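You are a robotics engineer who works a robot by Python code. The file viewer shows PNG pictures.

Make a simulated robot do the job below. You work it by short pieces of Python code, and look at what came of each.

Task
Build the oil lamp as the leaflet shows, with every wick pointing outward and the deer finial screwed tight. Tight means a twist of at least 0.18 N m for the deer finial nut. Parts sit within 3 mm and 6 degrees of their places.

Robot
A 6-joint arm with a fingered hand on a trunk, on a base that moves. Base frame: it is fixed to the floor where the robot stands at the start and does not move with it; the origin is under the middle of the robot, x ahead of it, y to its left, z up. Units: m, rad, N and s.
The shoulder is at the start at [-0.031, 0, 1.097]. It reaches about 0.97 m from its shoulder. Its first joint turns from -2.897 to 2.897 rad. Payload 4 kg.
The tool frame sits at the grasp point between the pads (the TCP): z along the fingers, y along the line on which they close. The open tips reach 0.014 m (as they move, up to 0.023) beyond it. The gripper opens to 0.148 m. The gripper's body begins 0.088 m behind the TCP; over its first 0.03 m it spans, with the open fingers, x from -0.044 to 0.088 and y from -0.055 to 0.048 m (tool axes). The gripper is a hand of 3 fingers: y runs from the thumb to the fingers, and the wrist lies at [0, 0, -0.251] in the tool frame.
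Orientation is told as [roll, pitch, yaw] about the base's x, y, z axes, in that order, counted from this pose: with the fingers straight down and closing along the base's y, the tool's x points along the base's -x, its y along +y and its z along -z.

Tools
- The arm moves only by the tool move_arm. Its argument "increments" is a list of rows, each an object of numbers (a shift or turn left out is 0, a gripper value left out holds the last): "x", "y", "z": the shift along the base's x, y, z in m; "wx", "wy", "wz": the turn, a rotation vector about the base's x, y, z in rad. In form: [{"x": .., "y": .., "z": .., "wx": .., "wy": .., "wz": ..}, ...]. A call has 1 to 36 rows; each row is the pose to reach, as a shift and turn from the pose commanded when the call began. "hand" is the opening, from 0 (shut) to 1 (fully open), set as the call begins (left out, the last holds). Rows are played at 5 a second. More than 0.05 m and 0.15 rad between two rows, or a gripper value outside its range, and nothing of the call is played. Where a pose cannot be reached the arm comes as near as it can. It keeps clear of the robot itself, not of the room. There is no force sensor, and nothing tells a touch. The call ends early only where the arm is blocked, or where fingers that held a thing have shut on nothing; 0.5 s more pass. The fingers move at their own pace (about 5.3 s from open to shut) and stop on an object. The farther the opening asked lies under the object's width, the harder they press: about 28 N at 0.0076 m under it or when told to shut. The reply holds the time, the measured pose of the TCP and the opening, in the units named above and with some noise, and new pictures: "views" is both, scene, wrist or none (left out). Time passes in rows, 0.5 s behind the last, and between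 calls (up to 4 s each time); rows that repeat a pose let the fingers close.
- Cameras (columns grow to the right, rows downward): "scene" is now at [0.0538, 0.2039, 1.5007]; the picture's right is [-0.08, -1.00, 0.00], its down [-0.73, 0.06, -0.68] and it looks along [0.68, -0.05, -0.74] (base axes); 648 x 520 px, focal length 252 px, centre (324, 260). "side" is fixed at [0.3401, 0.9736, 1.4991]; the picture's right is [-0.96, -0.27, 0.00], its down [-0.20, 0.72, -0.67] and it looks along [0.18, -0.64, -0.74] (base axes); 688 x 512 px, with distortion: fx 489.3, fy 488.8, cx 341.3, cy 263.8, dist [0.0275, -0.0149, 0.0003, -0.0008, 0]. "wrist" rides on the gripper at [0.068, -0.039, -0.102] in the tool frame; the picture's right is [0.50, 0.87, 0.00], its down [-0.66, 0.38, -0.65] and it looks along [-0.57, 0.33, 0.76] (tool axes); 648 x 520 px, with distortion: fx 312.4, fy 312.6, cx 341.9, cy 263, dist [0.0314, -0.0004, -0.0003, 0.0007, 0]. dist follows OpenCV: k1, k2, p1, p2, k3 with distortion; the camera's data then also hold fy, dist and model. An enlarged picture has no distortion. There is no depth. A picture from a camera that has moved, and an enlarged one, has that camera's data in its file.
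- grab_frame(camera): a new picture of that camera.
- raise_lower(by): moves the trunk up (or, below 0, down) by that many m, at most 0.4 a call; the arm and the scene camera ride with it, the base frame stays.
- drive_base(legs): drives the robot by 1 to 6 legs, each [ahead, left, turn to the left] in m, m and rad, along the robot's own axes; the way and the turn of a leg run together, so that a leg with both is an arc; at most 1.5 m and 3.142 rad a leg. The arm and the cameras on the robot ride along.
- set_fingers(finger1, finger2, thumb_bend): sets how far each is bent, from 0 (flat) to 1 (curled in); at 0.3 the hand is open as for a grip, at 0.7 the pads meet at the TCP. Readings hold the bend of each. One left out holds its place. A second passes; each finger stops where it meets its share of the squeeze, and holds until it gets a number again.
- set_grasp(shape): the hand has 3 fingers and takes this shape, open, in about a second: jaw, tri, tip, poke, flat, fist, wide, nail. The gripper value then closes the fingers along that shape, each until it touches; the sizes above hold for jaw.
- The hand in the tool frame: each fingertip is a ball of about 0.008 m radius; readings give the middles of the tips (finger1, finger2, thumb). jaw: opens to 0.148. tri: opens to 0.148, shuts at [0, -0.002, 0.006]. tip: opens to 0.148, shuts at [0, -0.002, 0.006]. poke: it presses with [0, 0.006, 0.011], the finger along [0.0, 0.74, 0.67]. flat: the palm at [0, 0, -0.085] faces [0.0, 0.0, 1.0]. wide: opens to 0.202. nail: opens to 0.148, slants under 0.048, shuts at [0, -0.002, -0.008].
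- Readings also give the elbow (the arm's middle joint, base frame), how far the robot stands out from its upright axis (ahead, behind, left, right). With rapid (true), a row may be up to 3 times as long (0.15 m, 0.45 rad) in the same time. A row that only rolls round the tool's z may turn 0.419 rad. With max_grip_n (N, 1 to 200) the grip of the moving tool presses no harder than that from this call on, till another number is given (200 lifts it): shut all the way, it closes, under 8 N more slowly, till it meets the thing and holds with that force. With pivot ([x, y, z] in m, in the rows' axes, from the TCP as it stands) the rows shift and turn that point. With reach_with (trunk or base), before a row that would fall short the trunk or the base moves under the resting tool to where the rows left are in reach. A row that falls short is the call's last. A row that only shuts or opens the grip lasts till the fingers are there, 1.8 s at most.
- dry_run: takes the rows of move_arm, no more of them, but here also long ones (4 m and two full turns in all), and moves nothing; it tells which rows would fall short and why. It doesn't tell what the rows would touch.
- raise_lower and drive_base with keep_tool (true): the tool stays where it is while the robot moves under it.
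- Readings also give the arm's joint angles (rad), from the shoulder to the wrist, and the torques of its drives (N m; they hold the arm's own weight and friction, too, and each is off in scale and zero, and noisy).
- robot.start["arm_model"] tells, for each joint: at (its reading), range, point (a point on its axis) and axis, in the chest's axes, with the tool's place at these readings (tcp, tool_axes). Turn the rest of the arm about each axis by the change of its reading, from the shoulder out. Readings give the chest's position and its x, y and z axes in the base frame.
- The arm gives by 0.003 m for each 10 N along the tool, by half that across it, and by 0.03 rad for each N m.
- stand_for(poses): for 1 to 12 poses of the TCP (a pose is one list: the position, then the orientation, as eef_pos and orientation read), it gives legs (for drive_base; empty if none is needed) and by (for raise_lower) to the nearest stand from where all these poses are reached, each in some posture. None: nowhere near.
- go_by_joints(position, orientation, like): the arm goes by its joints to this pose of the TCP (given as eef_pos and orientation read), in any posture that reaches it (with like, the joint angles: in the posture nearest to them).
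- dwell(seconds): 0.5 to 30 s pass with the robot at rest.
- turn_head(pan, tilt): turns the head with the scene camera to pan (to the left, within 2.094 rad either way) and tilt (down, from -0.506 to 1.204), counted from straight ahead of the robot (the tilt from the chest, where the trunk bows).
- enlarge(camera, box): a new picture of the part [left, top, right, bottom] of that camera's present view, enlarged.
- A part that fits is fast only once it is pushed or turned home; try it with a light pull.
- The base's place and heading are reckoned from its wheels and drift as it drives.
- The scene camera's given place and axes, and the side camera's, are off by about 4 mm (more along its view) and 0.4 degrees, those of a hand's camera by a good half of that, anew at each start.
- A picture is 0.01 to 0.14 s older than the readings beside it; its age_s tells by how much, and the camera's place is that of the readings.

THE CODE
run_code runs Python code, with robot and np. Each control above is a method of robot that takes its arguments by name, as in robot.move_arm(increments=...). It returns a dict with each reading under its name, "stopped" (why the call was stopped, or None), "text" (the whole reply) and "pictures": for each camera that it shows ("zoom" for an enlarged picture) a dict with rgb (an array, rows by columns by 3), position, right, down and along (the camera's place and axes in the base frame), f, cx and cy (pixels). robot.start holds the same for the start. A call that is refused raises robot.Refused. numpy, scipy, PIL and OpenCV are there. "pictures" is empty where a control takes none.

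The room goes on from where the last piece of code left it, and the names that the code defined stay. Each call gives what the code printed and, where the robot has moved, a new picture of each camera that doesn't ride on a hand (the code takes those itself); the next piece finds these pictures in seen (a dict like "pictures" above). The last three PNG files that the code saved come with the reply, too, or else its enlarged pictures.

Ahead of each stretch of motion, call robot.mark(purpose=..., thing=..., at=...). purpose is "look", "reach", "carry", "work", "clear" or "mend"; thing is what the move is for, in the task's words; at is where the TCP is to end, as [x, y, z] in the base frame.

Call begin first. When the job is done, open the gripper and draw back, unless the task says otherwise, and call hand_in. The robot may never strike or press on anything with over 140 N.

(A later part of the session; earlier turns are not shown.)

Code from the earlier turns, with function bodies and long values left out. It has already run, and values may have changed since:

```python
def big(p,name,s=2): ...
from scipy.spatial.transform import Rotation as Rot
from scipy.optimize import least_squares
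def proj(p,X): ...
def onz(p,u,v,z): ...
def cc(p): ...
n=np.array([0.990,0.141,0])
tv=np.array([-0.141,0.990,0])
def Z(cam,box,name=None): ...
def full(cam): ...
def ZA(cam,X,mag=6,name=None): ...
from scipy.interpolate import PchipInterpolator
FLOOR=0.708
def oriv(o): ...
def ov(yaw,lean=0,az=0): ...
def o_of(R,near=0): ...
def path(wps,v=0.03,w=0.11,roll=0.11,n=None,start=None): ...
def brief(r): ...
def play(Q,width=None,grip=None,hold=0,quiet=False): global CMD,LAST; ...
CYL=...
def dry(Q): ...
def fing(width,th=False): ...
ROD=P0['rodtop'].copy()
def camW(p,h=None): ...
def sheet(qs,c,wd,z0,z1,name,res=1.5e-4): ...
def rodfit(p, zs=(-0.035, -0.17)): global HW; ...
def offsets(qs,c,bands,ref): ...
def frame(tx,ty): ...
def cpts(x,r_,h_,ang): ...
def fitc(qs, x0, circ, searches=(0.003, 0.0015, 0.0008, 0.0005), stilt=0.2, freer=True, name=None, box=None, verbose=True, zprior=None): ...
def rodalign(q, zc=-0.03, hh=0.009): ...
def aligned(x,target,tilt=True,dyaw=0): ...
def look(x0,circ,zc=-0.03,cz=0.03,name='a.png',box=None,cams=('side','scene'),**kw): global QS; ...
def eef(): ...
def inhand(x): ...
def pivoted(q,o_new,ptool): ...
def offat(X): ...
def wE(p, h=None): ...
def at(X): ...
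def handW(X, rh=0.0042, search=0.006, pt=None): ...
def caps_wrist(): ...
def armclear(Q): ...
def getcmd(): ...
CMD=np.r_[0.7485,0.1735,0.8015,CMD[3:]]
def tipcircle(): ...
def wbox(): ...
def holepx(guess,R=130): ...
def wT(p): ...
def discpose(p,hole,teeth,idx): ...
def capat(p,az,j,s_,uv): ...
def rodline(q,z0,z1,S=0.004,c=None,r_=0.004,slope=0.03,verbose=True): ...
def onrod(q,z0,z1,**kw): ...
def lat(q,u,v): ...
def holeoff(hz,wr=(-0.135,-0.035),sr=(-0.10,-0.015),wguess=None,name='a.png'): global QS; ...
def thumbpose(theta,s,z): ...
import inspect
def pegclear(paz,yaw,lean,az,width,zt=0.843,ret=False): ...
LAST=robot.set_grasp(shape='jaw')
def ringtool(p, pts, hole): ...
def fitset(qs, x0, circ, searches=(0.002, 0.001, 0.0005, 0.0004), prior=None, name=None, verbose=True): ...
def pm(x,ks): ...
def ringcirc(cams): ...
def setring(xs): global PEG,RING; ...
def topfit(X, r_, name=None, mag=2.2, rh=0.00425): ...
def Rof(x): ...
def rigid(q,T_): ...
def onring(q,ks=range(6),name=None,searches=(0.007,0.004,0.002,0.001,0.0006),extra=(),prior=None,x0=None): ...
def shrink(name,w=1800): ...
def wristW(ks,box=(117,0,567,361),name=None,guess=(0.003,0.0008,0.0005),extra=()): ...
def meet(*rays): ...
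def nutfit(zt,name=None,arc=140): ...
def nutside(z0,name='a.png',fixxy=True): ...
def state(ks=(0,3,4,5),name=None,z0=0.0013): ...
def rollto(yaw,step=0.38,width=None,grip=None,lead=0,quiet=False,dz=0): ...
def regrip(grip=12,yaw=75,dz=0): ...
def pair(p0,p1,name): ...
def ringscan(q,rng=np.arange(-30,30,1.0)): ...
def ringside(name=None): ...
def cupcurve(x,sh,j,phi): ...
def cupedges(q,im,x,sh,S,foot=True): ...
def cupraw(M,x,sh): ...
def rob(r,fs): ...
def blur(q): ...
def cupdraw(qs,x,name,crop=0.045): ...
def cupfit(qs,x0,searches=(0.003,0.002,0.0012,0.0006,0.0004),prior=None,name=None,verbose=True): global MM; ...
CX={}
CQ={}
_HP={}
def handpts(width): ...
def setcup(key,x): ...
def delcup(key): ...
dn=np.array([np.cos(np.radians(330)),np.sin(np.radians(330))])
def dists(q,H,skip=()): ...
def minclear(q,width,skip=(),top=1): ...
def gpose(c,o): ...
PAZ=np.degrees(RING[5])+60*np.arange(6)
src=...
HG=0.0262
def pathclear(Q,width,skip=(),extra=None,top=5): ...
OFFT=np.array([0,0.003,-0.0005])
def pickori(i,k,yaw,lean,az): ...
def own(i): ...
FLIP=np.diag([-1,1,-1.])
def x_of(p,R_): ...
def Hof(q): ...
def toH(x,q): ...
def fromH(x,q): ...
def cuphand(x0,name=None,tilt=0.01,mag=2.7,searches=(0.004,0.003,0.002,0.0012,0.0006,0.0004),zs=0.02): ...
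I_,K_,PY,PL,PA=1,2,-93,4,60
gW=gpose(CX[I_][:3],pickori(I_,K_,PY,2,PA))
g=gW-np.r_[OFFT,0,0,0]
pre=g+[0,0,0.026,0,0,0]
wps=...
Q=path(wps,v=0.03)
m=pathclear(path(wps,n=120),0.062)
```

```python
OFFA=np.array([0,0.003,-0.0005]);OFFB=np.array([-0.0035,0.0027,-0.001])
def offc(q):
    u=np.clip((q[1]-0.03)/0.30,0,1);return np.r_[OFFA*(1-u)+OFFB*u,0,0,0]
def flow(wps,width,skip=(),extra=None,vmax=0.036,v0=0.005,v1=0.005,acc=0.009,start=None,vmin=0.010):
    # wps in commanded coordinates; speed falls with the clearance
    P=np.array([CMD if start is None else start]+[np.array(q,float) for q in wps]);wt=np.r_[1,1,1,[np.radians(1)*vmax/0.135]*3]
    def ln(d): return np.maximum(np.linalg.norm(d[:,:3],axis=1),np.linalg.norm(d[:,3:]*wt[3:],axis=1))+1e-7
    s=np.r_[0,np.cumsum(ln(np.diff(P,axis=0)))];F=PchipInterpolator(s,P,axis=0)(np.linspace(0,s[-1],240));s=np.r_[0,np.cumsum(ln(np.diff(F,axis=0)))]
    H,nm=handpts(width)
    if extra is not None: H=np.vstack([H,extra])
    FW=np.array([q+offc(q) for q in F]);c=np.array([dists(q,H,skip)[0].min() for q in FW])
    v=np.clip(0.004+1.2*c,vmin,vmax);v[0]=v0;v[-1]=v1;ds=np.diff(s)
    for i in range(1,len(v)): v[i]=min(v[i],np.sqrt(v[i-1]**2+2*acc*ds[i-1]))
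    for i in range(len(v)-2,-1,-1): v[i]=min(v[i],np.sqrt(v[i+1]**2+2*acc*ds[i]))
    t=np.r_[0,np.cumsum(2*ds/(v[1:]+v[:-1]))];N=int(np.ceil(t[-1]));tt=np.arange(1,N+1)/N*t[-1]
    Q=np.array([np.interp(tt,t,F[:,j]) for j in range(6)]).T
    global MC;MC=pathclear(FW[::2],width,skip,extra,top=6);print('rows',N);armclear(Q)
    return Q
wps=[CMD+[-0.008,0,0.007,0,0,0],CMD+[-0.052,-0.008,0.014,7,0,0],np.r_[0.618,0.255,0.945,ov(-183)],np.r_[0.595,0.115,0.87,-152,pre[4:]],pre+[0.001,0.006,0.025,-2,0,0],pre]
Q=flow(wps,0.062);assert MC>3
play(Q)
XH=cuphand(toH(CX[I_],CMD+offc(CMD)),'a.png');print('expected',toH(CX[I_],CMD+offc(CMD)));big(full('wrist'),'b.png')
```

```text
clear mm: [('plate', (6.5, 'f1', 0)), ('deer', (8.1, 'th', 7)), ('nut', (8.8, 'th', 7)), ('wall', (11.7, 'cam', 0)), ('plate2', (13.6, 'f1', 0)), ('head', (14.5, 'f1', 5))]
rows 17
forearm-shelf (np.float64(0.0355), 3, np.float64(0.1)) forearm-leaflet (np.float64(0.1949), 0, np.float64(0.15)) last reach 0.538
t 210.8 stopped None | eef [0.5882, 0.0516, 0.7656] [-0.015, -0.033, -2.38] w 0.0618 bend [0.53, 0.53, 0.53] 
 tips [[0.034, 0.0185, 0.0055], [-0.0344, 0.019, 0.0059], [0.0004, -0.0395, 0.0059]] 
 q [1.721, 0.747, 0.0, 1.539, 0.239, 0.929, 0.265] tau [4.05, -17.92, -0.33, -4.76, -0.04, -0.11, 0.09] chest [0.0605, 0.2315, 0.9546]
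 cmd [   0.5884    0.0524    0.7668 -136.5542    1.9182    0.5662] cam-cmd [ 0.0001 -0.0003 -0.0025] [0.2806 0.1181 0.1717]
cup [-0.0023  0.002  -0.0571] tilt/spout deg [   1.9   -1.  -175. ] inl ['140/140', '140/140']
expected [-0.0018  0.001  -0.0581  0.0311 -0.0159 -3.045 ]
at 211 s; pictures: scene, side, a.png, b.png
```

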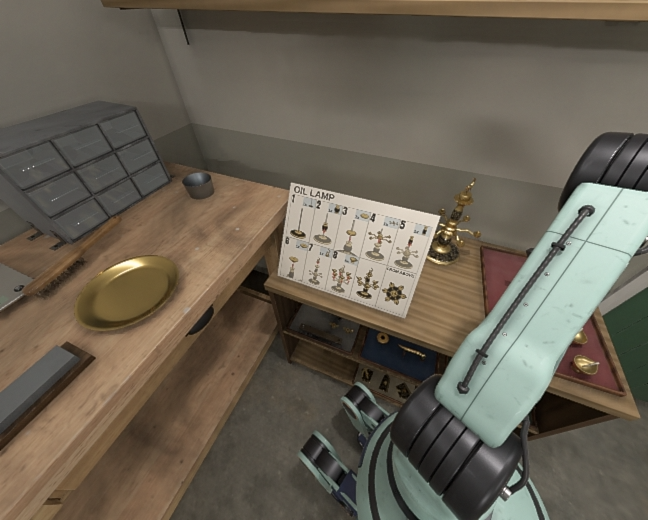

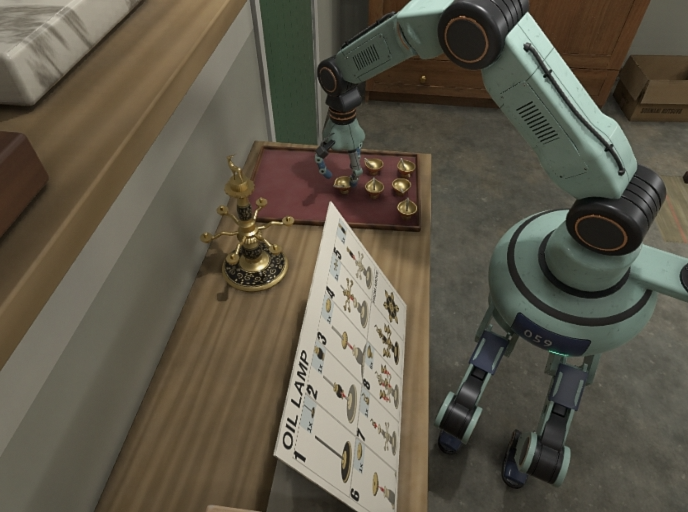

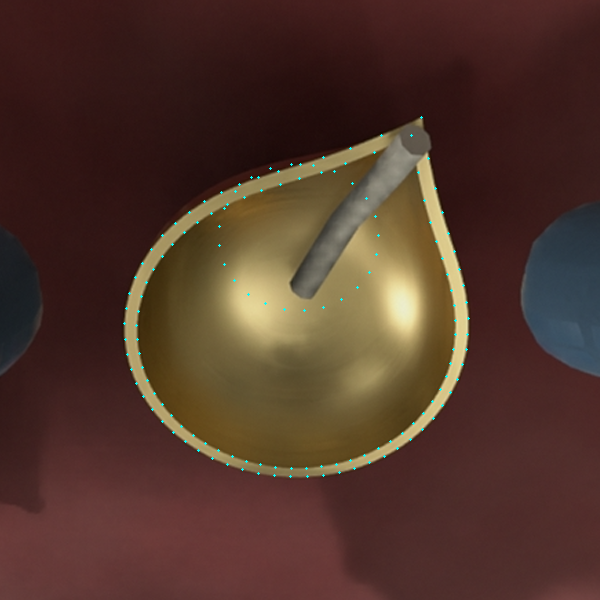

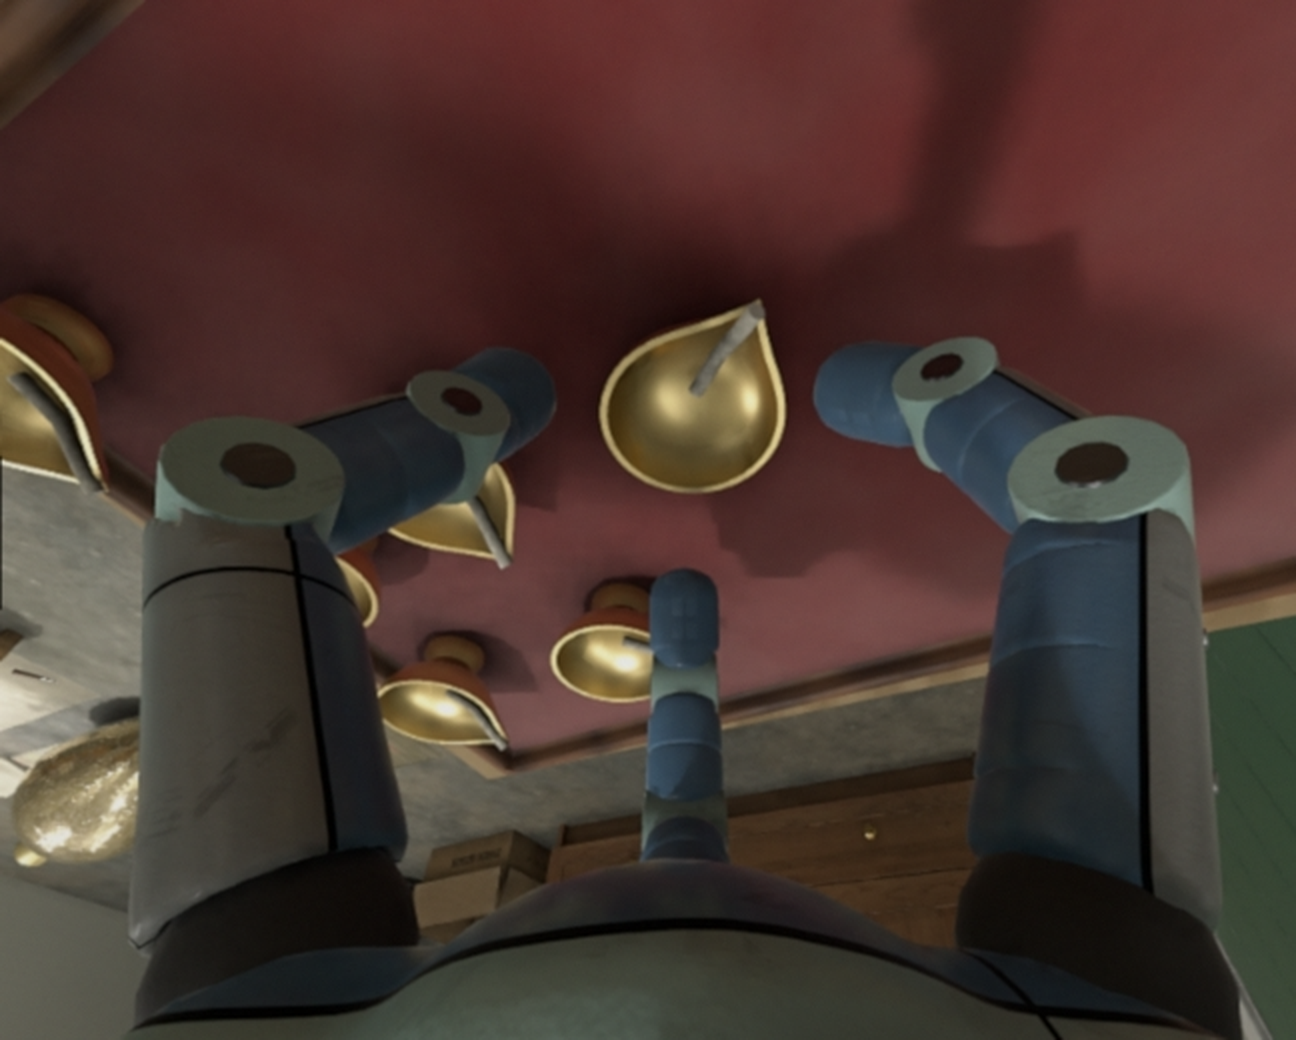

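```python
def descend_grip(XH,o,grip=6,w=0.050,hg=None):
    xc=fromH(XH,CMD);zc=0.5*xc[2]+0.5*(0.7082-offc(CMD)[2]);g=gpose(np.r_[xc[:2],zc+((hg-HG) if hg else 0)],o)
    robot.mark(purpose='reach',thing='cup',at=list(map(float,g[:3])))
    play(path([g],n=4),width=w,quiet=True);x1=cuphand(toH(np.r_[xc[:2],zc,0,0,xc[5]],g));e=x1[:3]+Rof(x1)@[0,0,HG]+[0,0,0.006];print('grip centre error mm',e*1e3,'tau',LAST['joint torques'])
    assert np.hypot(*e[:2])<0.0025 and abs(e[2])<0.0025
    play([g],width=0,grip=grip);tipcircle();return cuphand(x1,'a.png',tilt=0.1)
XG=descend_grip(XH,g[3:]);ZA('side',CX[I_][:3]+[0,0,0.03],6,'b.png')
```

```text
cup [-0.0026  0.0013 -0.0329] tilt/spout deg [   1.9   -1.  -174.9] inl ['140/140', '140/140']
grip centre error mm [-1.6936  0.8228 -0.7316] tau [3.78, -18.09, -0.23, -4.79, 0.04, -0.04, 0.08]
t 213.0 stopped None | eef [0.5877, 0.0516, 0.7412] [-0.013, -0.034, -2.381] w 0.04 bend [0.6, 0.6, 0.59] 
 tips [[0.0233, 0.0133, 0.0059], [-0.0228, 0.0133, 0.0061], [-0.0002, -0.0269, 0.0048]] 
 q [1.712, 0.784, 0.0, 1.552, 0.248, 0.88, 0.258] tau [4.12, -17.77, -0.41, -4.82, -0.02, -0.02, 0.02] chest [0.0605, 0.2315, 0.9546]
 cmd [   0.5898    0.0521    0.7414 -136.5542    1.9182    0.5662] cam-cmd [-0.0009 -0.0008 -0.0022] [ 0.106  -0.0572  0.1837]
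tip circle [ 0.0002 -0.0002  0.0267] z [0.0059 0.0061 0.0048]
cup [-0.0014  0.0012 -0.0322] tilt/spout deg [   2.6   -1.4 -174.1] inl ['102/109', '114/124']
at 213 s; pictures: scene, side, a.png, b.png
```

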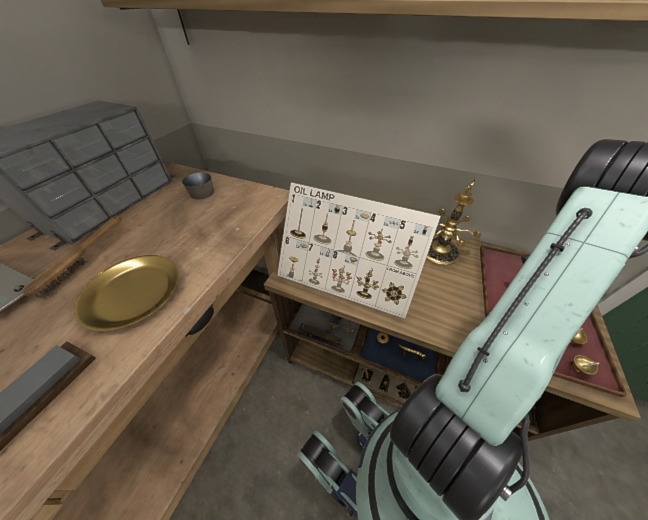

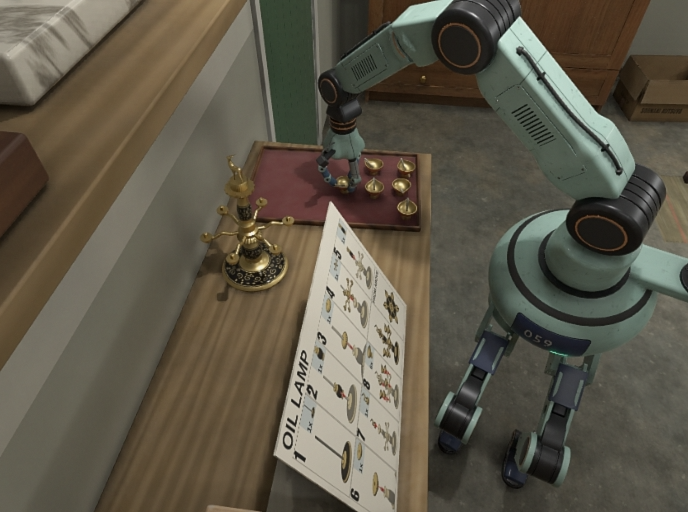

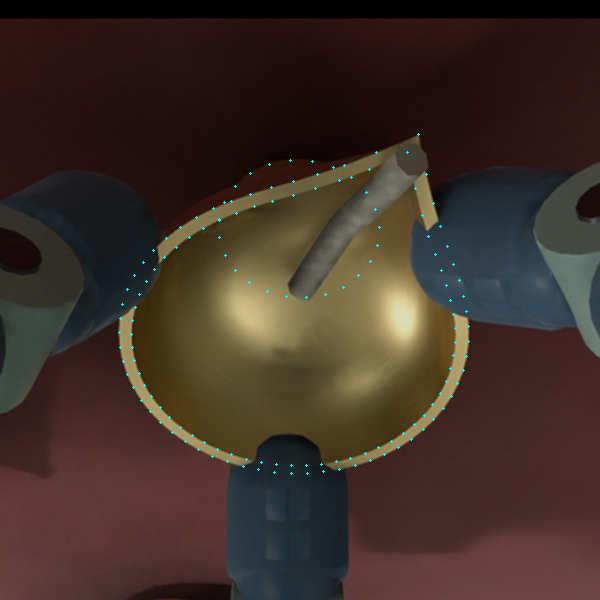

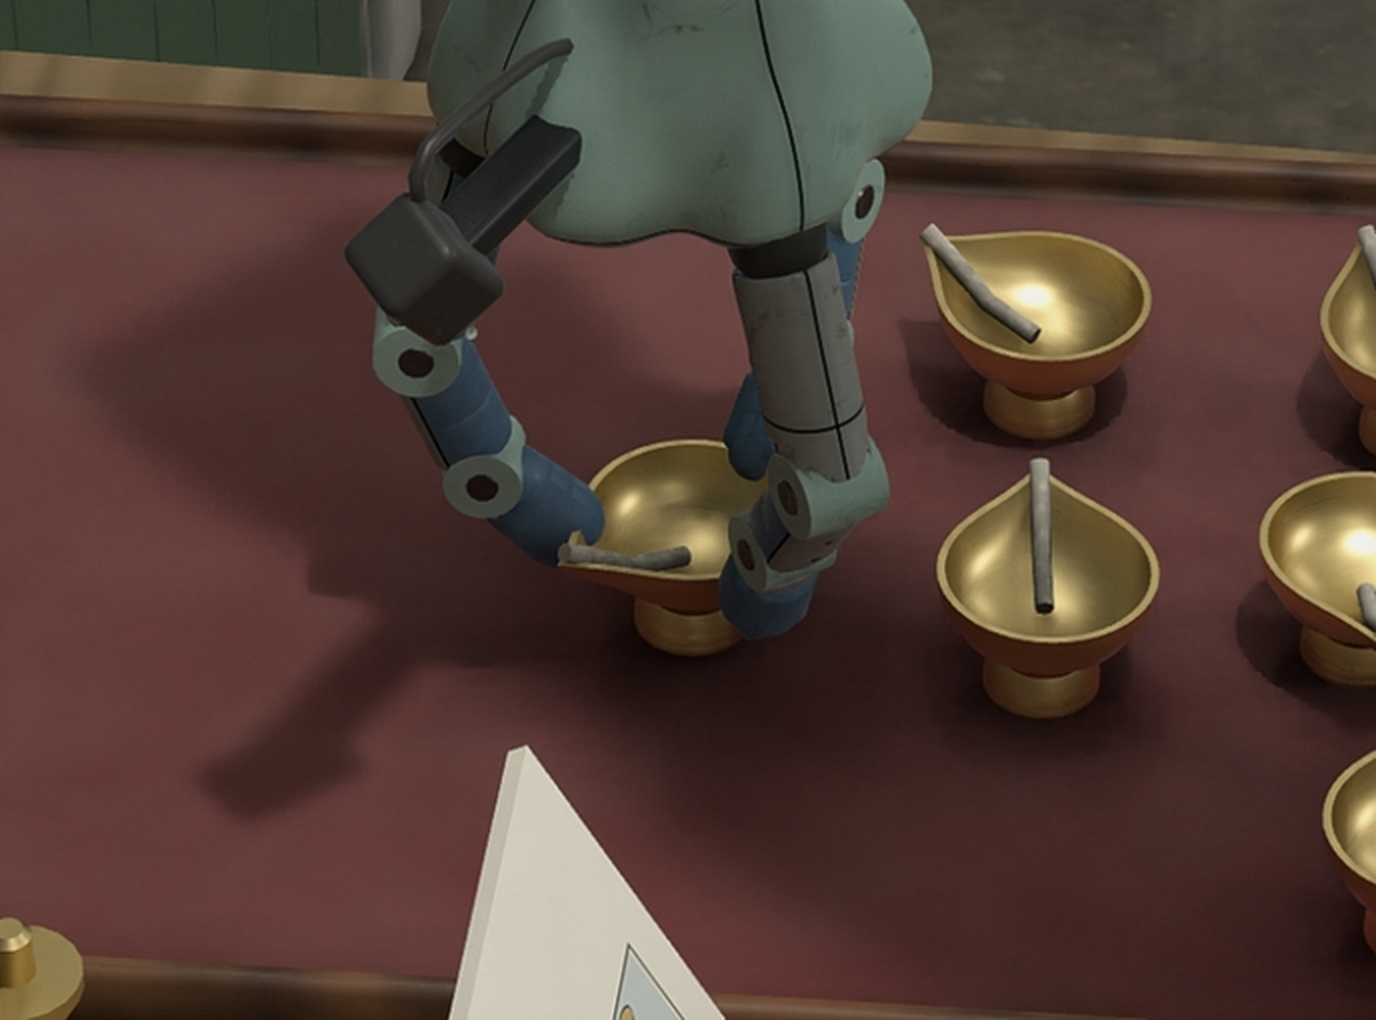

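```python
delcup('c%d'%I_)
robot.mark(purpose='carry',thing='cup',at=list(map(float,PEG[K_]+[0,0,0.032])))
play(path([CMD+[0,0,0.02,0,0,0]],n=4));tipcircle();X1=cuphand(XG,'a.png',tilt=0.1)
assert np.linalg.norm(X1[:3]-XG[:3])<0.002
LAST=robot.raise_lower(by=0.14);brief(LAST);print(LAST['text'][-420:])
X2=cuphand(X1,'b.png',tilt=0.1);print(getcmd(),CMD)
```

```text
t 214.0 stopped None | eef [0.589, 0.0521, 0.7598] [-0.013, -0.034, -2.381] w 0.0398 bend [0.6, 0.6, 0.59] 
 tips [[0.0233, 0.0133, 0.0059], [-0.0228, 0.0133, 0.0061], [-0.0002, -0.0269, 0.0048]] 
 q [1.719, 0.761, 0.0, 1.534, 0.241, 0.918, 0.265] tau [4.17, -17.61, -0.32, -4.79, -0.07, 0.0, 0.08] chest [0.0605, 0.2316, 0.9546]
 cmd [   0.5898    0.0521    0.7614 -136.5542    1.9182    0.5662] cam-cmd [ 0.0004 -0.0004 -0.0039] [ 0.084  -0.1353  0.1976]
tip circle [ 0.0002 -0.0002  0.0267] z [0.0059 0.0061 0.0048]
cup [-0.0014  0.0011 -0.0321] tilt/spout deg [   2.6   -1.3 -174.1] inl ['103/109', '114/118']
t 216.2 stopped None | eef [0.5898, 0.0511, 0.9004] [-0.013, -0.033, -2.382] w 0.0408 bend [0.6, 0.6, 0.59] 
 tips [[0.0233, 0.0133, 0.0059], [-0.0226, 0.012, 0.0052], [0.0006, -0.0283, 0.0052]] 
 q [1.714, 0.747, 0.0, 1.532, 0.173, 0.916, 0.318] tau [2.99, -18.4, -0.35, -4.75, -0.03, 0.02, 0.0] chest [0.0605, 0.2288, 1.0915]
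, 1.532, 0.173, 0.916, 0.318]
joint torques: [2.99, -18.4, -0.35, -4.75, -0.03, 0.02, 0.0]
elbow: [0.3398, 0.1917, 1.3373]
trunk travel left (down, up): [-0.239, 0.078]
robot x, y, heading: [0.0733, 0.2888, 1.329]
stands out: [0.26, 0.298, 0.356, 0.621]
chest position: [0.0605, 0.2288, 1.0915]
chest axes: [[0.2355, 0.9584, -0.1612], [-0.9711, 0.2386, -0.0001], [0.0384, 0.1565, 0.9869]]
head pan, tilt: [-0.798, 0.827]
cup [-0.0008  0.0011 -0.0319] tilt/spout deg [   1.6   -2.2 -174.7] inl ['104/110', '115/120']
[   0.5898    0.0511    0.9004 -136.4908    1.884     0.7618] [   0.5898    0.0521    0.7614 -136.5542    1.9182    0.5662]
at 216 s; pictures: scene, side, a.png, b.png
```

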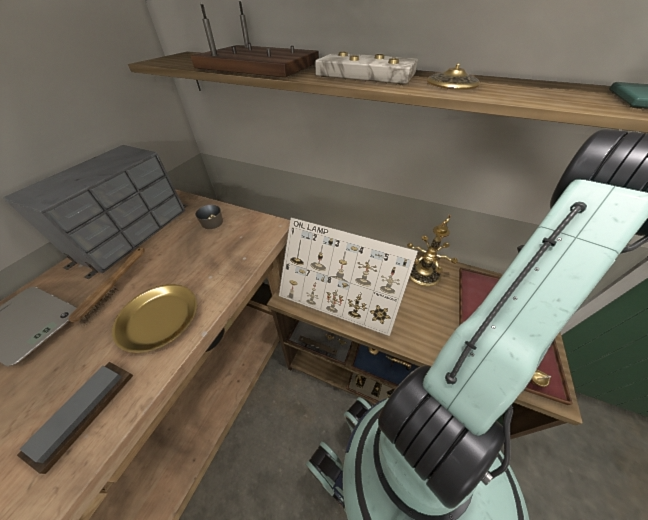

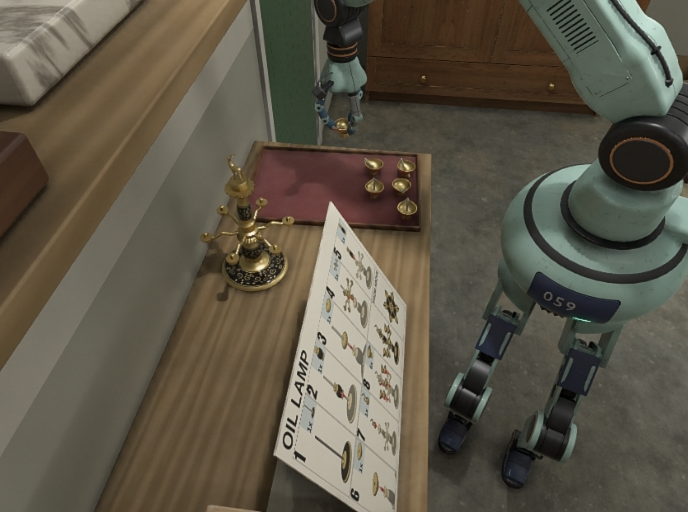

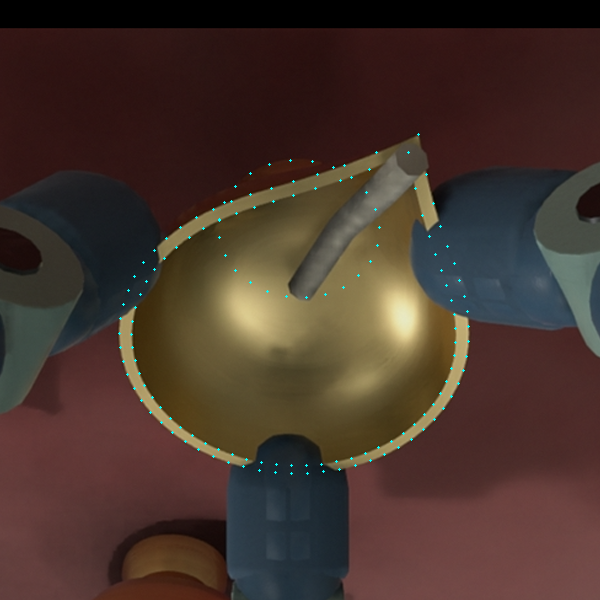

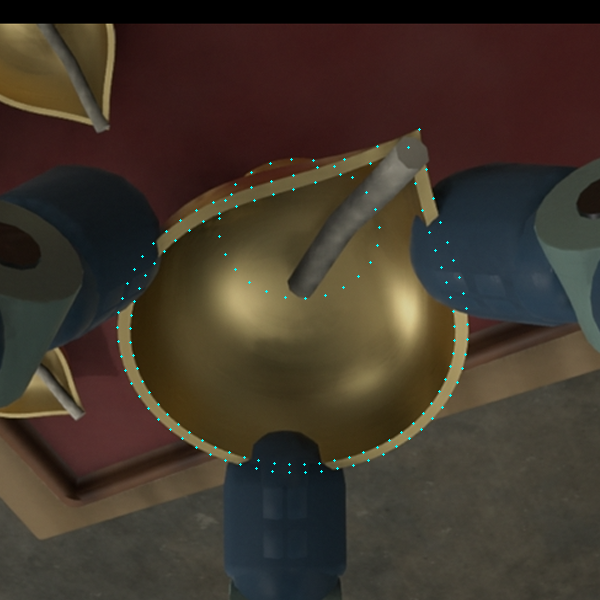

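```python
import re
def synccmd():
    global CMD
    t=np.array(LAST['fingertips']).mean(0);e=[]
    for d in np.arange(0,0.001,0.00025):
        s=robot.dry_run(increments=[dict(x=d,y=d,z=d)])['text'];e.append(np.array(eval(s[s.index('[['):s.index(']]')+2])).mean(0)-d)
    CMD=np.r_[np.mean(e,0)-oriv(CMD[3:])@t,CMD[3:]];print('cmd',CMD)
synccmd()
def cuppts(xh):
    P=[[0.018*np.cos(a),0.018*np.sin(a),0.024,0.005] for a in np.arange(0,6.28,0.5)]+[[0.008*np.cos(a),0.008*np.sin(a),0.004,0.004] for a in np.arange(0,6.28,0.8)]+[[0,0,0.004,0.004],[0.029,0,0.029,0.005]]
    P=np.array(P);P[:,:3]=(xh[:3]+P[:,:3]@Rof(xh).T)@FLIP;return P
from scipy.sparse import lil_matrix
def band(init,width,extra=None,skip=(),N=18,want=0.024,ramp=0.45):
    # init: commanded waypoints incl. both ends; returns smoothed waypoints
    P=np.array(init,float);wt=np.r_[1,1,1,[np.radians(1)*0.15]*3];s=np.r_[0,np.cumsum(np.linalg.norm(np.diff(P,axis=0)*wt,axis=1))]
    F=PchipInterpolator(s,P,axis=0)(np.linspace(0,s[-1],N));H,nm=handpts(width)
    if extra is not None: H=np.vstack([H,extra])
    c0=[dists(q+offc(q),H,skip)[0].min(0) for q in (F[0],F[-1])];K=len(c0[0]);ds=s[-1]/(N-1)
    def unp(v):
        G=F.copy();G[1:-1,:4]=v.reshape(-1,4)/wt[:4];return G
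    def rs(v):
        G=unp(v);r=[]
        for i in range(1,N-1):
            pen=0
            for q,u in ((G[i],i),((G[i]+G[i+1])/2,i+.5)):
                tg=np.minimum(want,np.minimum(c0[0]+ramp*ds*u,c0[1]+ramp*ds*(N-1-u)));pen=pen+np.maximum(0,tg-dists(q+offc(q),H,skip)[0].min(0))**2/0.006
            r.append(np.r_[2.0*((G[i-1]-2*G[i]+G[i+1])*wt)[:4],0.25*((G[i]-G[i-1])*wt)[:4],0.25*((G[i+1]-G[i])*wt)[:4],pen])
        return np.concatenate(r)
    m=12+K;J=lil_matrix(((N-2)*m,(N-2)*4))
    for i in range(N-2): J[i*m:(i+1)*m,max(0,i-1)*4:(i+2)*4]=1
    return unp(least_squares(rs,(F[1:-1,:4]*wt[:4]).ravel(),jac_sparsity=J,x_scale=0.01,diff_step=None,max_nfev=40).x)
def placepose(k,xh,lean,az,h):
    # hand pose (W) that puts the cup's foot h above dish k, spout outward, hand leaning as given
    yaw=PY
    for it in range(3):
        q=np.r_[0,0,0,ov(yaw,lean,az)];xw=fromH(xh,q);yaw+=(PAZ[k]-np.degrees(xw[5])+180)%360-180
    q=np.r_[0,0,0,ov(yaw,lean,az)];xw=fromH(xh,q);q[:3]=PEG[k]+[0,0,h]-xw[:3];print('cup tilt at peg',np.degrees(xw[3:5]).round(1));return q
hW=placepose(K_,X2,3.5,PA-15,0.0145);hov=hW-offc(hW);print(hov);ex=cuppts(X2)
import time;t0=time.time()
B=band([CMD,np.r_[0.615,0.25,0.93,-120,CMD[4:]],np.r_[0.61,0.36,0.94,-108,hov[4:]],np.r_[0.655,0.435,0.91,-98,hov[4:]],hov+[0,0.002,0.008,0,0,0]],0.04,ex);print(time.time()-t0);print(B[:,:4].round(3))
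Q=flow(list(B[1:])+[hov],0.04,extra=ex,vmax=0.03);dry(Q);print([minclear(q+offc(q),0.04)[0][:2] for q in Q])
```

```text
cmd [   0.5896    0.0512    0.9011 -136.5542    1.9182    0.5662]
cup tilt at peg [0.2 1. ]
[  0.7079   0.4256   0.8655 -92.8291   2.4749   2.4749]
6.168544769287109
[[   0.59     0.051    0.901 -136.554]
 [   0.592    0.091    0.903 -132.959]
 [   0.594    0.131    0.905 -129.424]
 [   0.597    0.169    0.907 -125.955]
 [   0.6      0.207    0.908 -122.561]
 [   0.603    0.243    0.909 -119.252]
 [   0.607    0.277    0.91  -116.041]
 [   0.612    0.31     0.911 -112.945]
 [   0.618    0.34     0.911 -109.984]
 [   0.625    0.368    0.91  -107.166]
 [   0.633    0.393    0.909 -104.499]
 [   0.642    0.414    0.907 -101.993]
 [   0.652    0.431    0.904  -99.663]
 [   0.663    0.443    0.9    -97.558]
 [   0.674    0.449    0.895  -95.748]
 [   0.686    0.449    0.889  -94.319]
 [   0.697    0.441    0.881  -93.363]
 [   0.708    0.428    0.873  -92.829]]
clear mm: [('plate', (6.8, 'f2', 118)), ('peg2', (7.7, 'part', 119)), ('plate2', (12.0, 'f2', 119)), ('dish2', (16.6, 'part', 119)), ('slim', (18.2, 'f2', 119)), ('nut', (18.6, 'f2', 119))]
rows 19
forearm-shelf (np.float64(0.0229), 14, np.float64(0.18)) forearm-leaflet (np.float64(0.1667), 18, np.float64(0.1)) last reach 0.661
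dry: every row is in reach
[(112.9, 'shelf'), (111.6, 'shelf'), (109.9, 'shelf'), (108.1, 'shelf'), (106.6, 'shelf'), (92.6, 'deer'), (82.0, 'plate'), (57.6, 'plate'), (37.1, 'plate'), (24.2, 'plate'), (23.0, 'plate'), (25.9, 'leaflet'), (29.6, 'plate'), (22.3, 'plate'), (23.3, 'plate'), (22.9, 'plate'), (14.1, 'plate'), (7.4, 'plate'), (7.5, 'plate')]
at 216 s; pictures: scene, side
```

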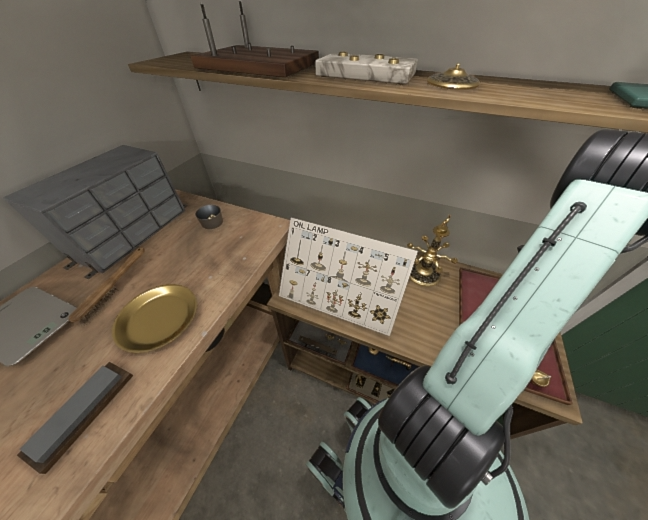

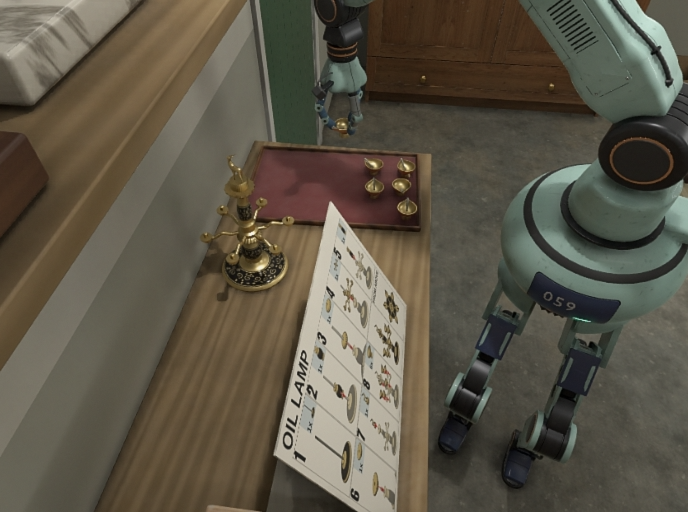

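```python
q=cc(full('side'));E=[onz(q,u,v,0.965) for u,v in ((330,202),(406,317))];print([(round(X@n,3),round(X@tv,3)) for X in E]);assert max(X@n for X in E)<0.585
robot.mark(purpose='carry',thing='cup',at=list(map(float,hov[:3])))
play(Q);tipcircle();X3=cuphand(X2,tilt=0.1)
big(full('wrist'),'b.png');ZA('side',PEG[K_]+[0,0,0.03],6,'a.png')
```

```text
[(np.float64(0.573), np.float64(0.31)), (np.float64(0.439), np.float64(0.525))]
t 220.5 stopped None | eef [0.7095, 0.4271, 0.8632] [-0.04, -0.044, -1.623] w 0.0412 bend [0.6, 0.6, 0.59] 
 tips [[0.0229, 0.013, 0.0056], [-0.0234, 0.0127, 0.0053], [0.0001, -0.0265, 0.0053]] 
 q [1.073, 1.0, 0.0, 0.941, 0.12, 1.176, 0.262] tau [3.02, -22.01, -0.29, -5.26, -0.08, -0.06, 0.07] chest [0.0607, 0.2293, 1.0916]
 cmd [  0.7079   0.4256   0.8655 -92.8291   2.4749   2.4749] cam-cmd [ 0.0016  0.0005 -0.0009] [-0.166  -0.1786 -0.0915]
tip circle [-0.0002 -0.      0.0265] z [0.0056 0.0053 0.0053]
cup [-0.0011  0.0013 -0.0317] tilt/spout deg [   2.3   -2.4 -174.3] inl ['98/109', '115/120']
at 220 s; pictures: scene, side, b.png, a.png
```

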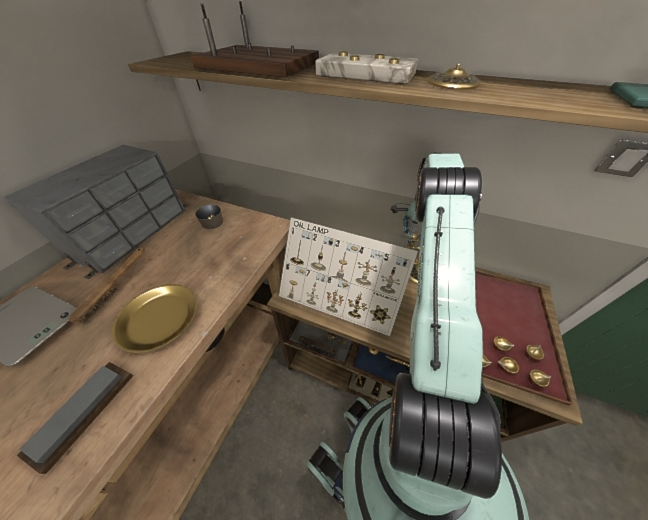

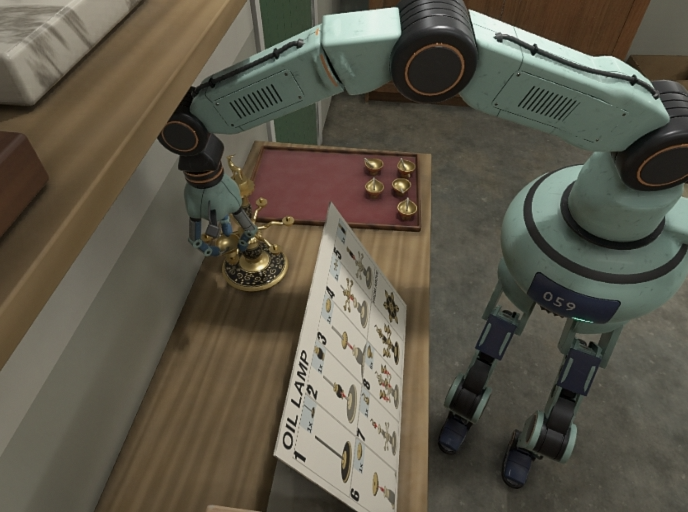

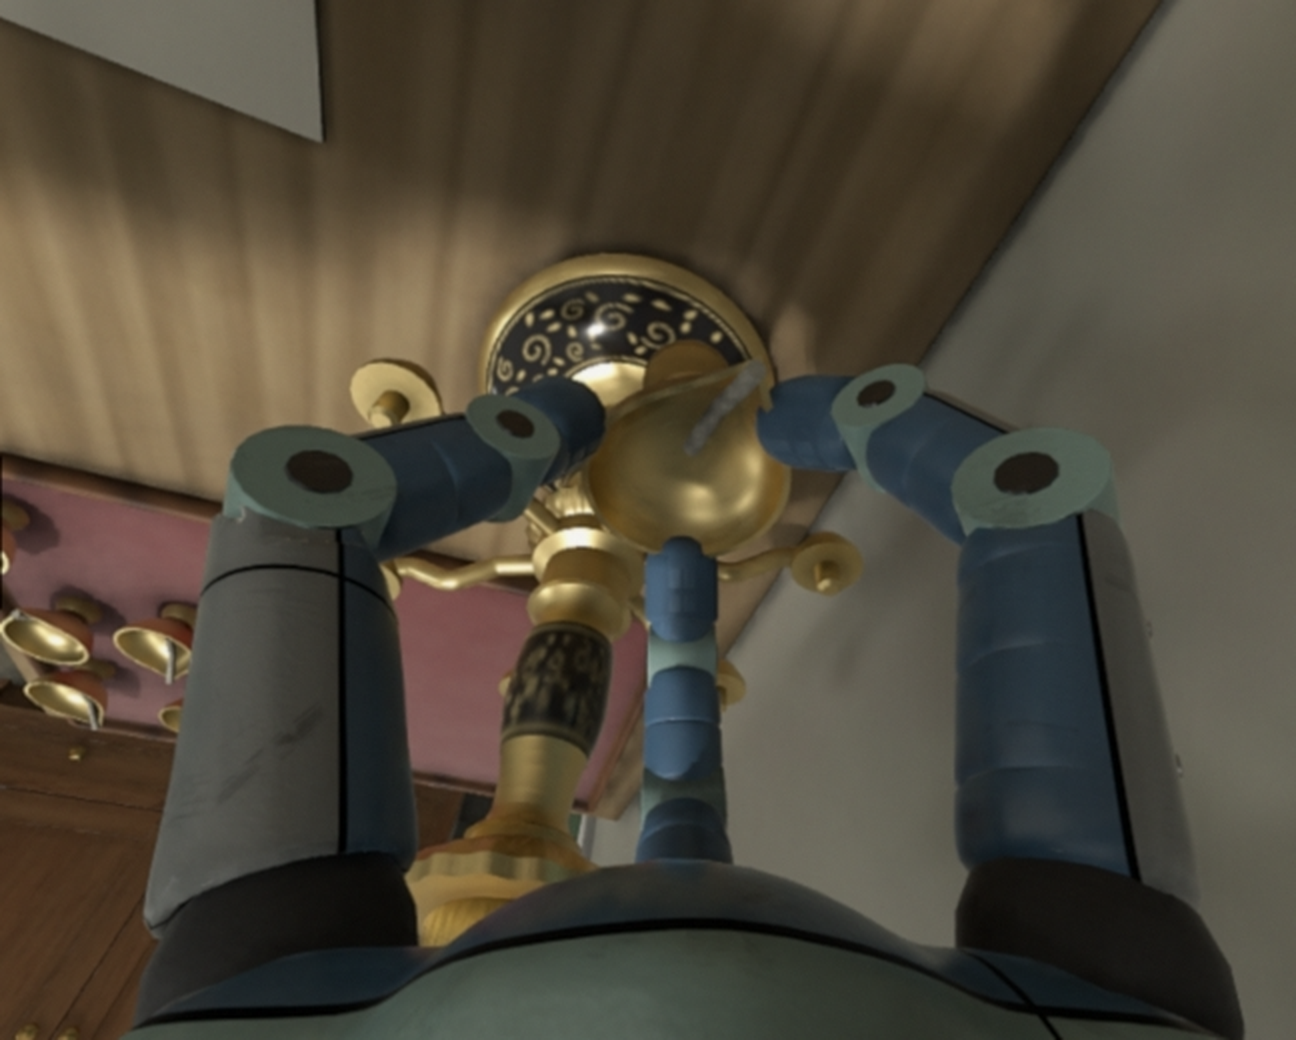

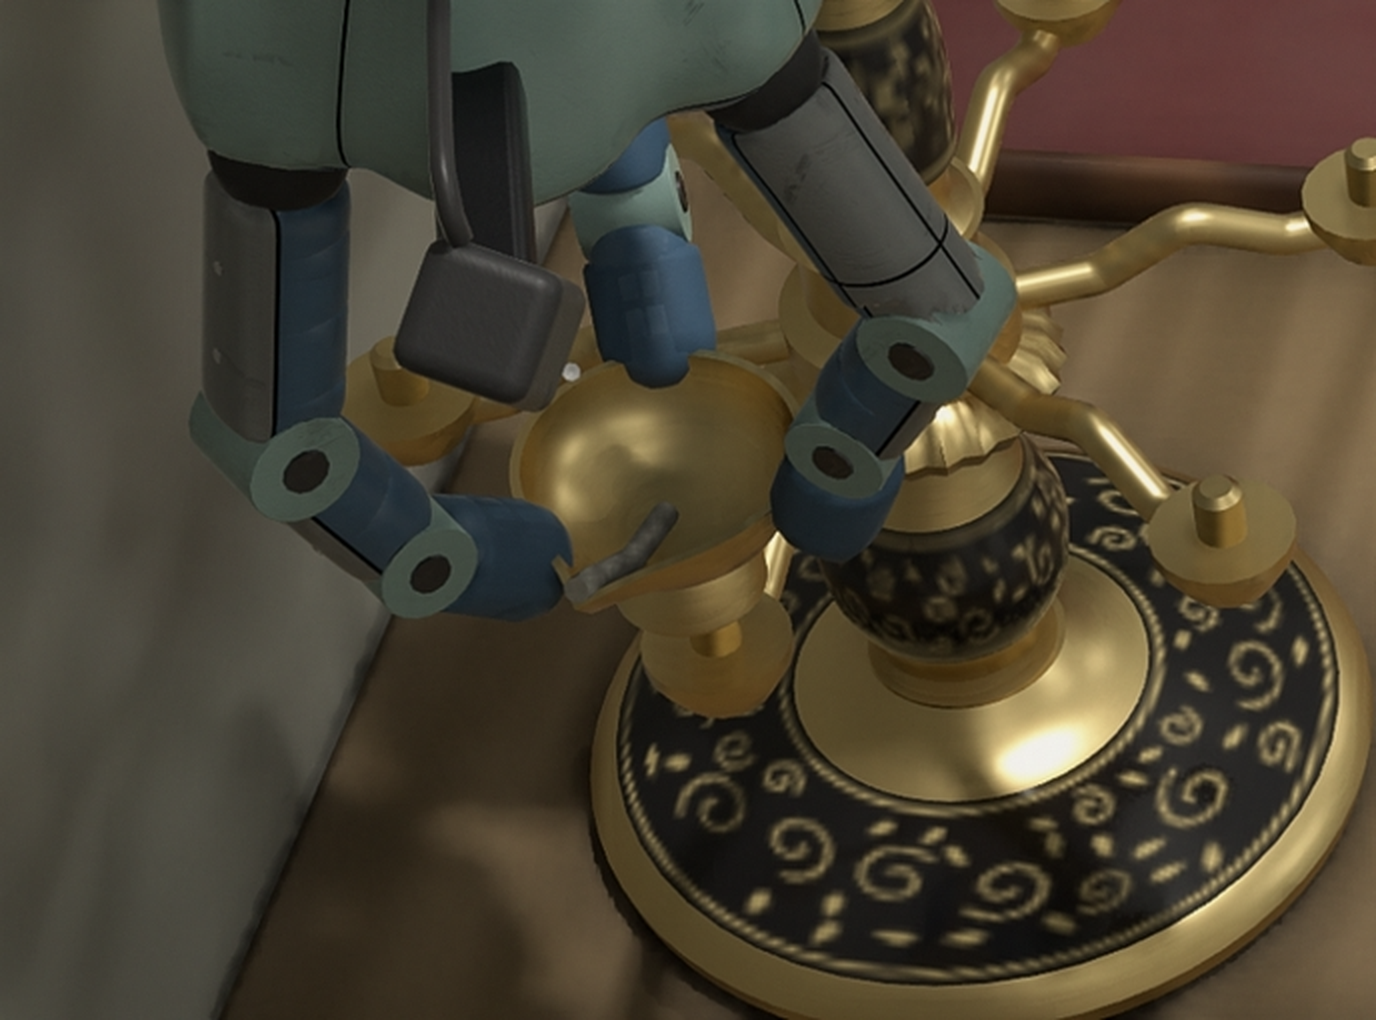

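```python
LAMPX=[(np.array([0,0,0.0276]),0.0167,1,100,(0,))]
def wristW2(ks,k,name=None,box=(108,87,540,434)):
    pw=Z('wrist',list(box));circ=[]
    for j,c in enumerate(ringcirc({j:(0,) for j in ks})):
        if j in ks: circ.append(c if j!=k else c[:3]+(85,(0,)))
    pE=eef()[0];guess=offat(pE)-offc(CMD)[:3]-[0,0.0,0.0005]
    x1=fitset([wE(pw)],RING+np.r_[guess,0,0,0],circ+LAMPX,searches=(0.003,0.0025,0.0015,0.001,0.0006),prior=np.r_[[.003]*3,[.001]*3],name=name)
    R_=Rof(RING)@Rof(x1).T;TW=(R_,RING[:3]-R_@x1[:3]);tcpW=TW[0]@(pE+offat(pE))+TW[1];Rt=TW[0]@Rot.from_euler('z',0.0063).as_matrix()@eef()[1]
    qW=np.r_[tcpW,o_of(Rt,CMD[3])];print('hand true-cmd',((qW-CMD)*[1e3,1e3,1e3,1,1,1]).round(2));return qW
def cupatpeg(k,xh,ks):
    qW=wristW2(ks,k,'b.png');xw=fromH(xh,qW);print('wrist: foot-peg mm',((xw[:3]-PEG[k])*1e3).round(2),'tilt',np.degrees(xw[3:5]).round(1),'spout err %.1f'%((np.degrees(xw[5])-PAZ[k]+180)%360-180))
    q=cc(ZA('side',PEG[k]+[0,0,0.03],6));xs=cupfit([q],xw,searches=(0.002,0.0012,0.0006,0.0004),prior=[.01,.01,1e-5,.02,.02,.1],name='a.png')
    print('side:  foot-peg mm',((xs[:3]-PEG[k])*1e3).round(2),'tilt',np.degrees(xs[3:5]).round(1),'spout err %.1f'%((np.degrees(xs[5])-PAZ[k]+180)%360-180));return xw,xs,qW
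xw,xs,qW=cupatpeg(K_,X3,(0,2,3))
```

```text
fit [0.7107 0.3479 0.8073] tilt/yaw deg [  0.0213   0.0291 -27.5065] dr mm [0.1465 0.0771] inl ['32/35', '6/7', '57/59', '16/53']
hand true-cmd [-2.55  3.22 -1.55  0.19  0.01 -0.02]
wrist: foot-peg mm [ 1.17  0.8  14.08] tilt [0.  0.3] spout err 0.5
cup [0.7057 0.4284 0.8322] tilt/spout deg [ 0.1  0.1 93. ] inl ['93/102', '92/107', '46/49']
side:  foot-peg mm [ 1.5   0.74 14.08] tilt [0.1 0.1] spout err 0.4
at 220 s; pictures: b.png, a.png
```

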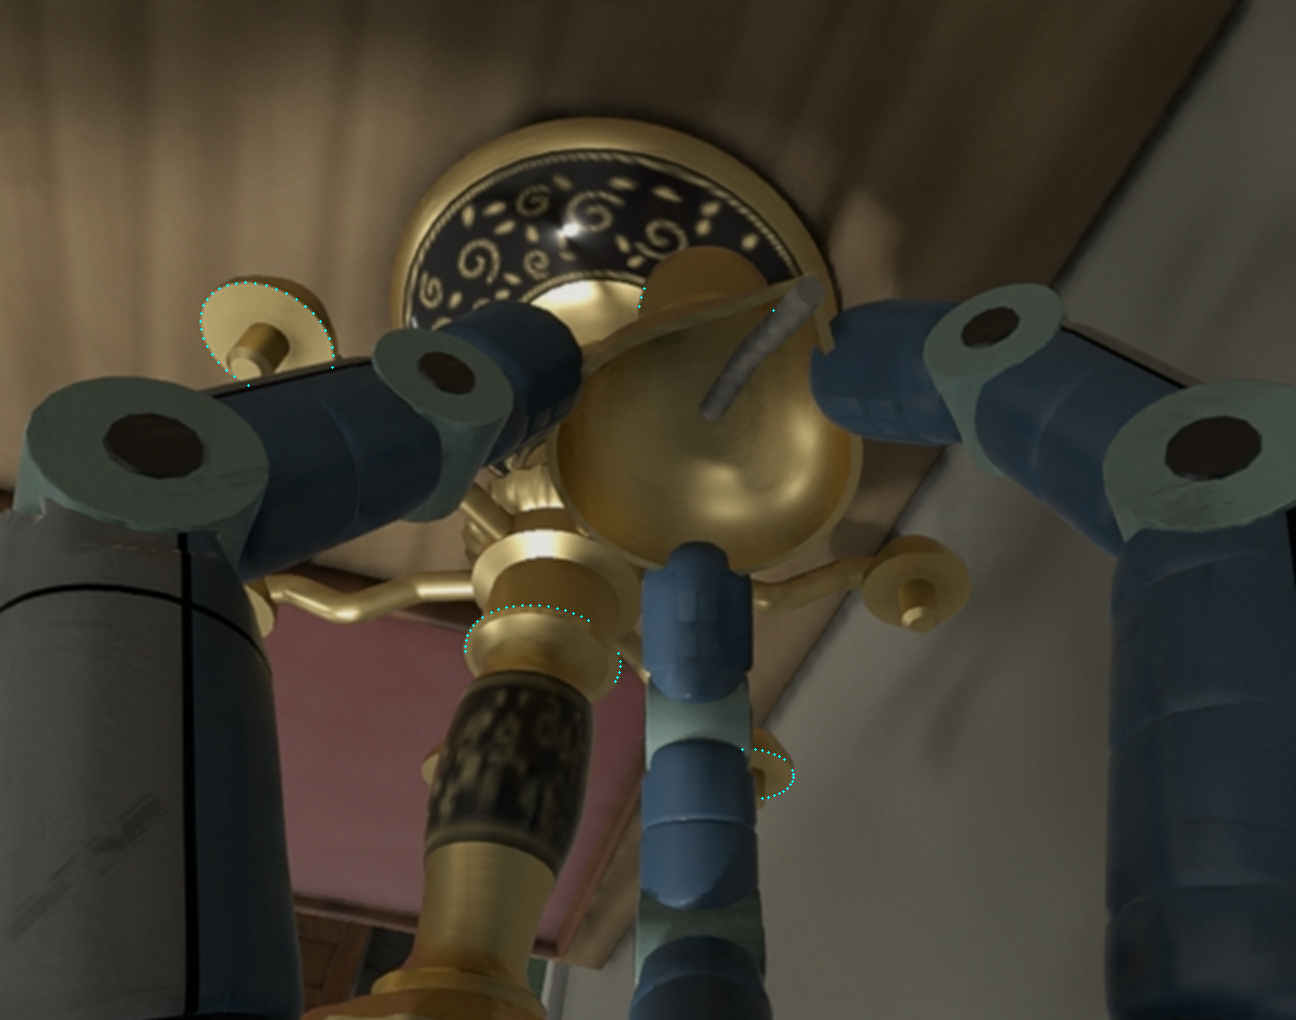

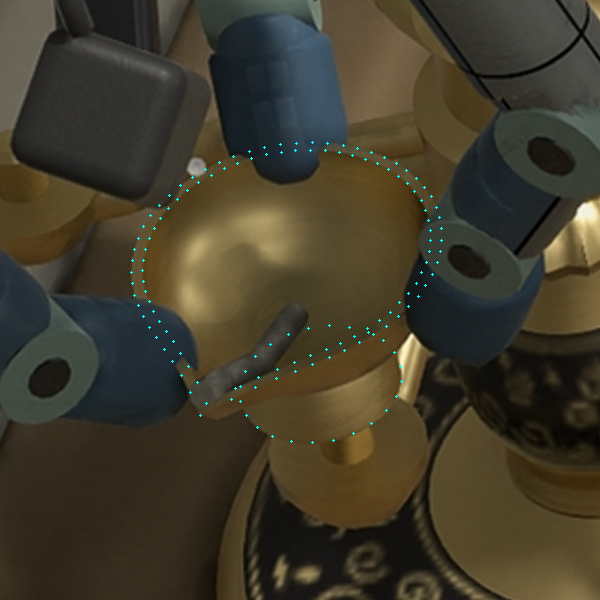

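```python
d=(xw[:3]+xs[:3])/2-PEG[K_]
q1=CMD+[-d[0],-d[1],0.0108-d[2],-0.4,0,0];q2=q1+[0,0,-0.0045,0,0,0]
play(np.vstack([path([q1],n=2),path([q2],n=2,start=q1)]));X4=cuphand(X3,tilt=0.1);xw,xs,qW=cupatpeg(K_,X4,(0,1,3))
```

```text
t 221.8 stopped None | eef [0.7066, 0.4267, 0.8564] [-0.036, -0.044, -1.622] w 0.0401 bend [0.6, 0.6, 0.59] 
 tips [[0.0229, 0.013, 0.0056], [-0.0234, 0.0127, 0.0053], [0.0001, -0.0265, 0.0053]] 
 q [1.073, 0.998, 0.0, 0.965, 0.122, 1.152, 0.26] tau [3.23, -22.55, -0.25, -5.19, 0.03, 0.01, 0.03] chest [0.0608, 0.2293, 1.0916]
 cmd [  0.7065   0.4248   0.8577 -93.2291   2.4749   2.4749] cam-cmd [ 0.0006  0.0003 -0.0007] [ 0.1684 -0.2888 -0.0403]
cup [-0.0011  0.0015 -0.0318] tilt/spout deg [   2.1   -2.3 -173.9] inl ['104/110', '116/121']
fit [0.7105 0.3487 0.8079] tilt/yaw deg [  0.0541   0.1685 -27.1923] dr mm [ 0.1113 -0.078 ] inl ['28/44', '64/67', '47/48', '15/53']
hand true-cmd [-3.52  2.73 -1.01  0.34 -0.25 -0.16]
wrist: foot-peg mm [-0.79 -0.36  6.75] tilt [-0.2  0.4] spout err 0.7
cup [0.7032 0.4274 0.8248] tilt/spout deg [ 0.4  0.4 93.3] inl ['87/97', '88/104', '47/47']
side:  foot-peg mm [-0.93 -0.24  6.75] tilt [0.4 0.4] spout err 0.7
at 222 s; pictures: scene, side, b.png, a.png
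```

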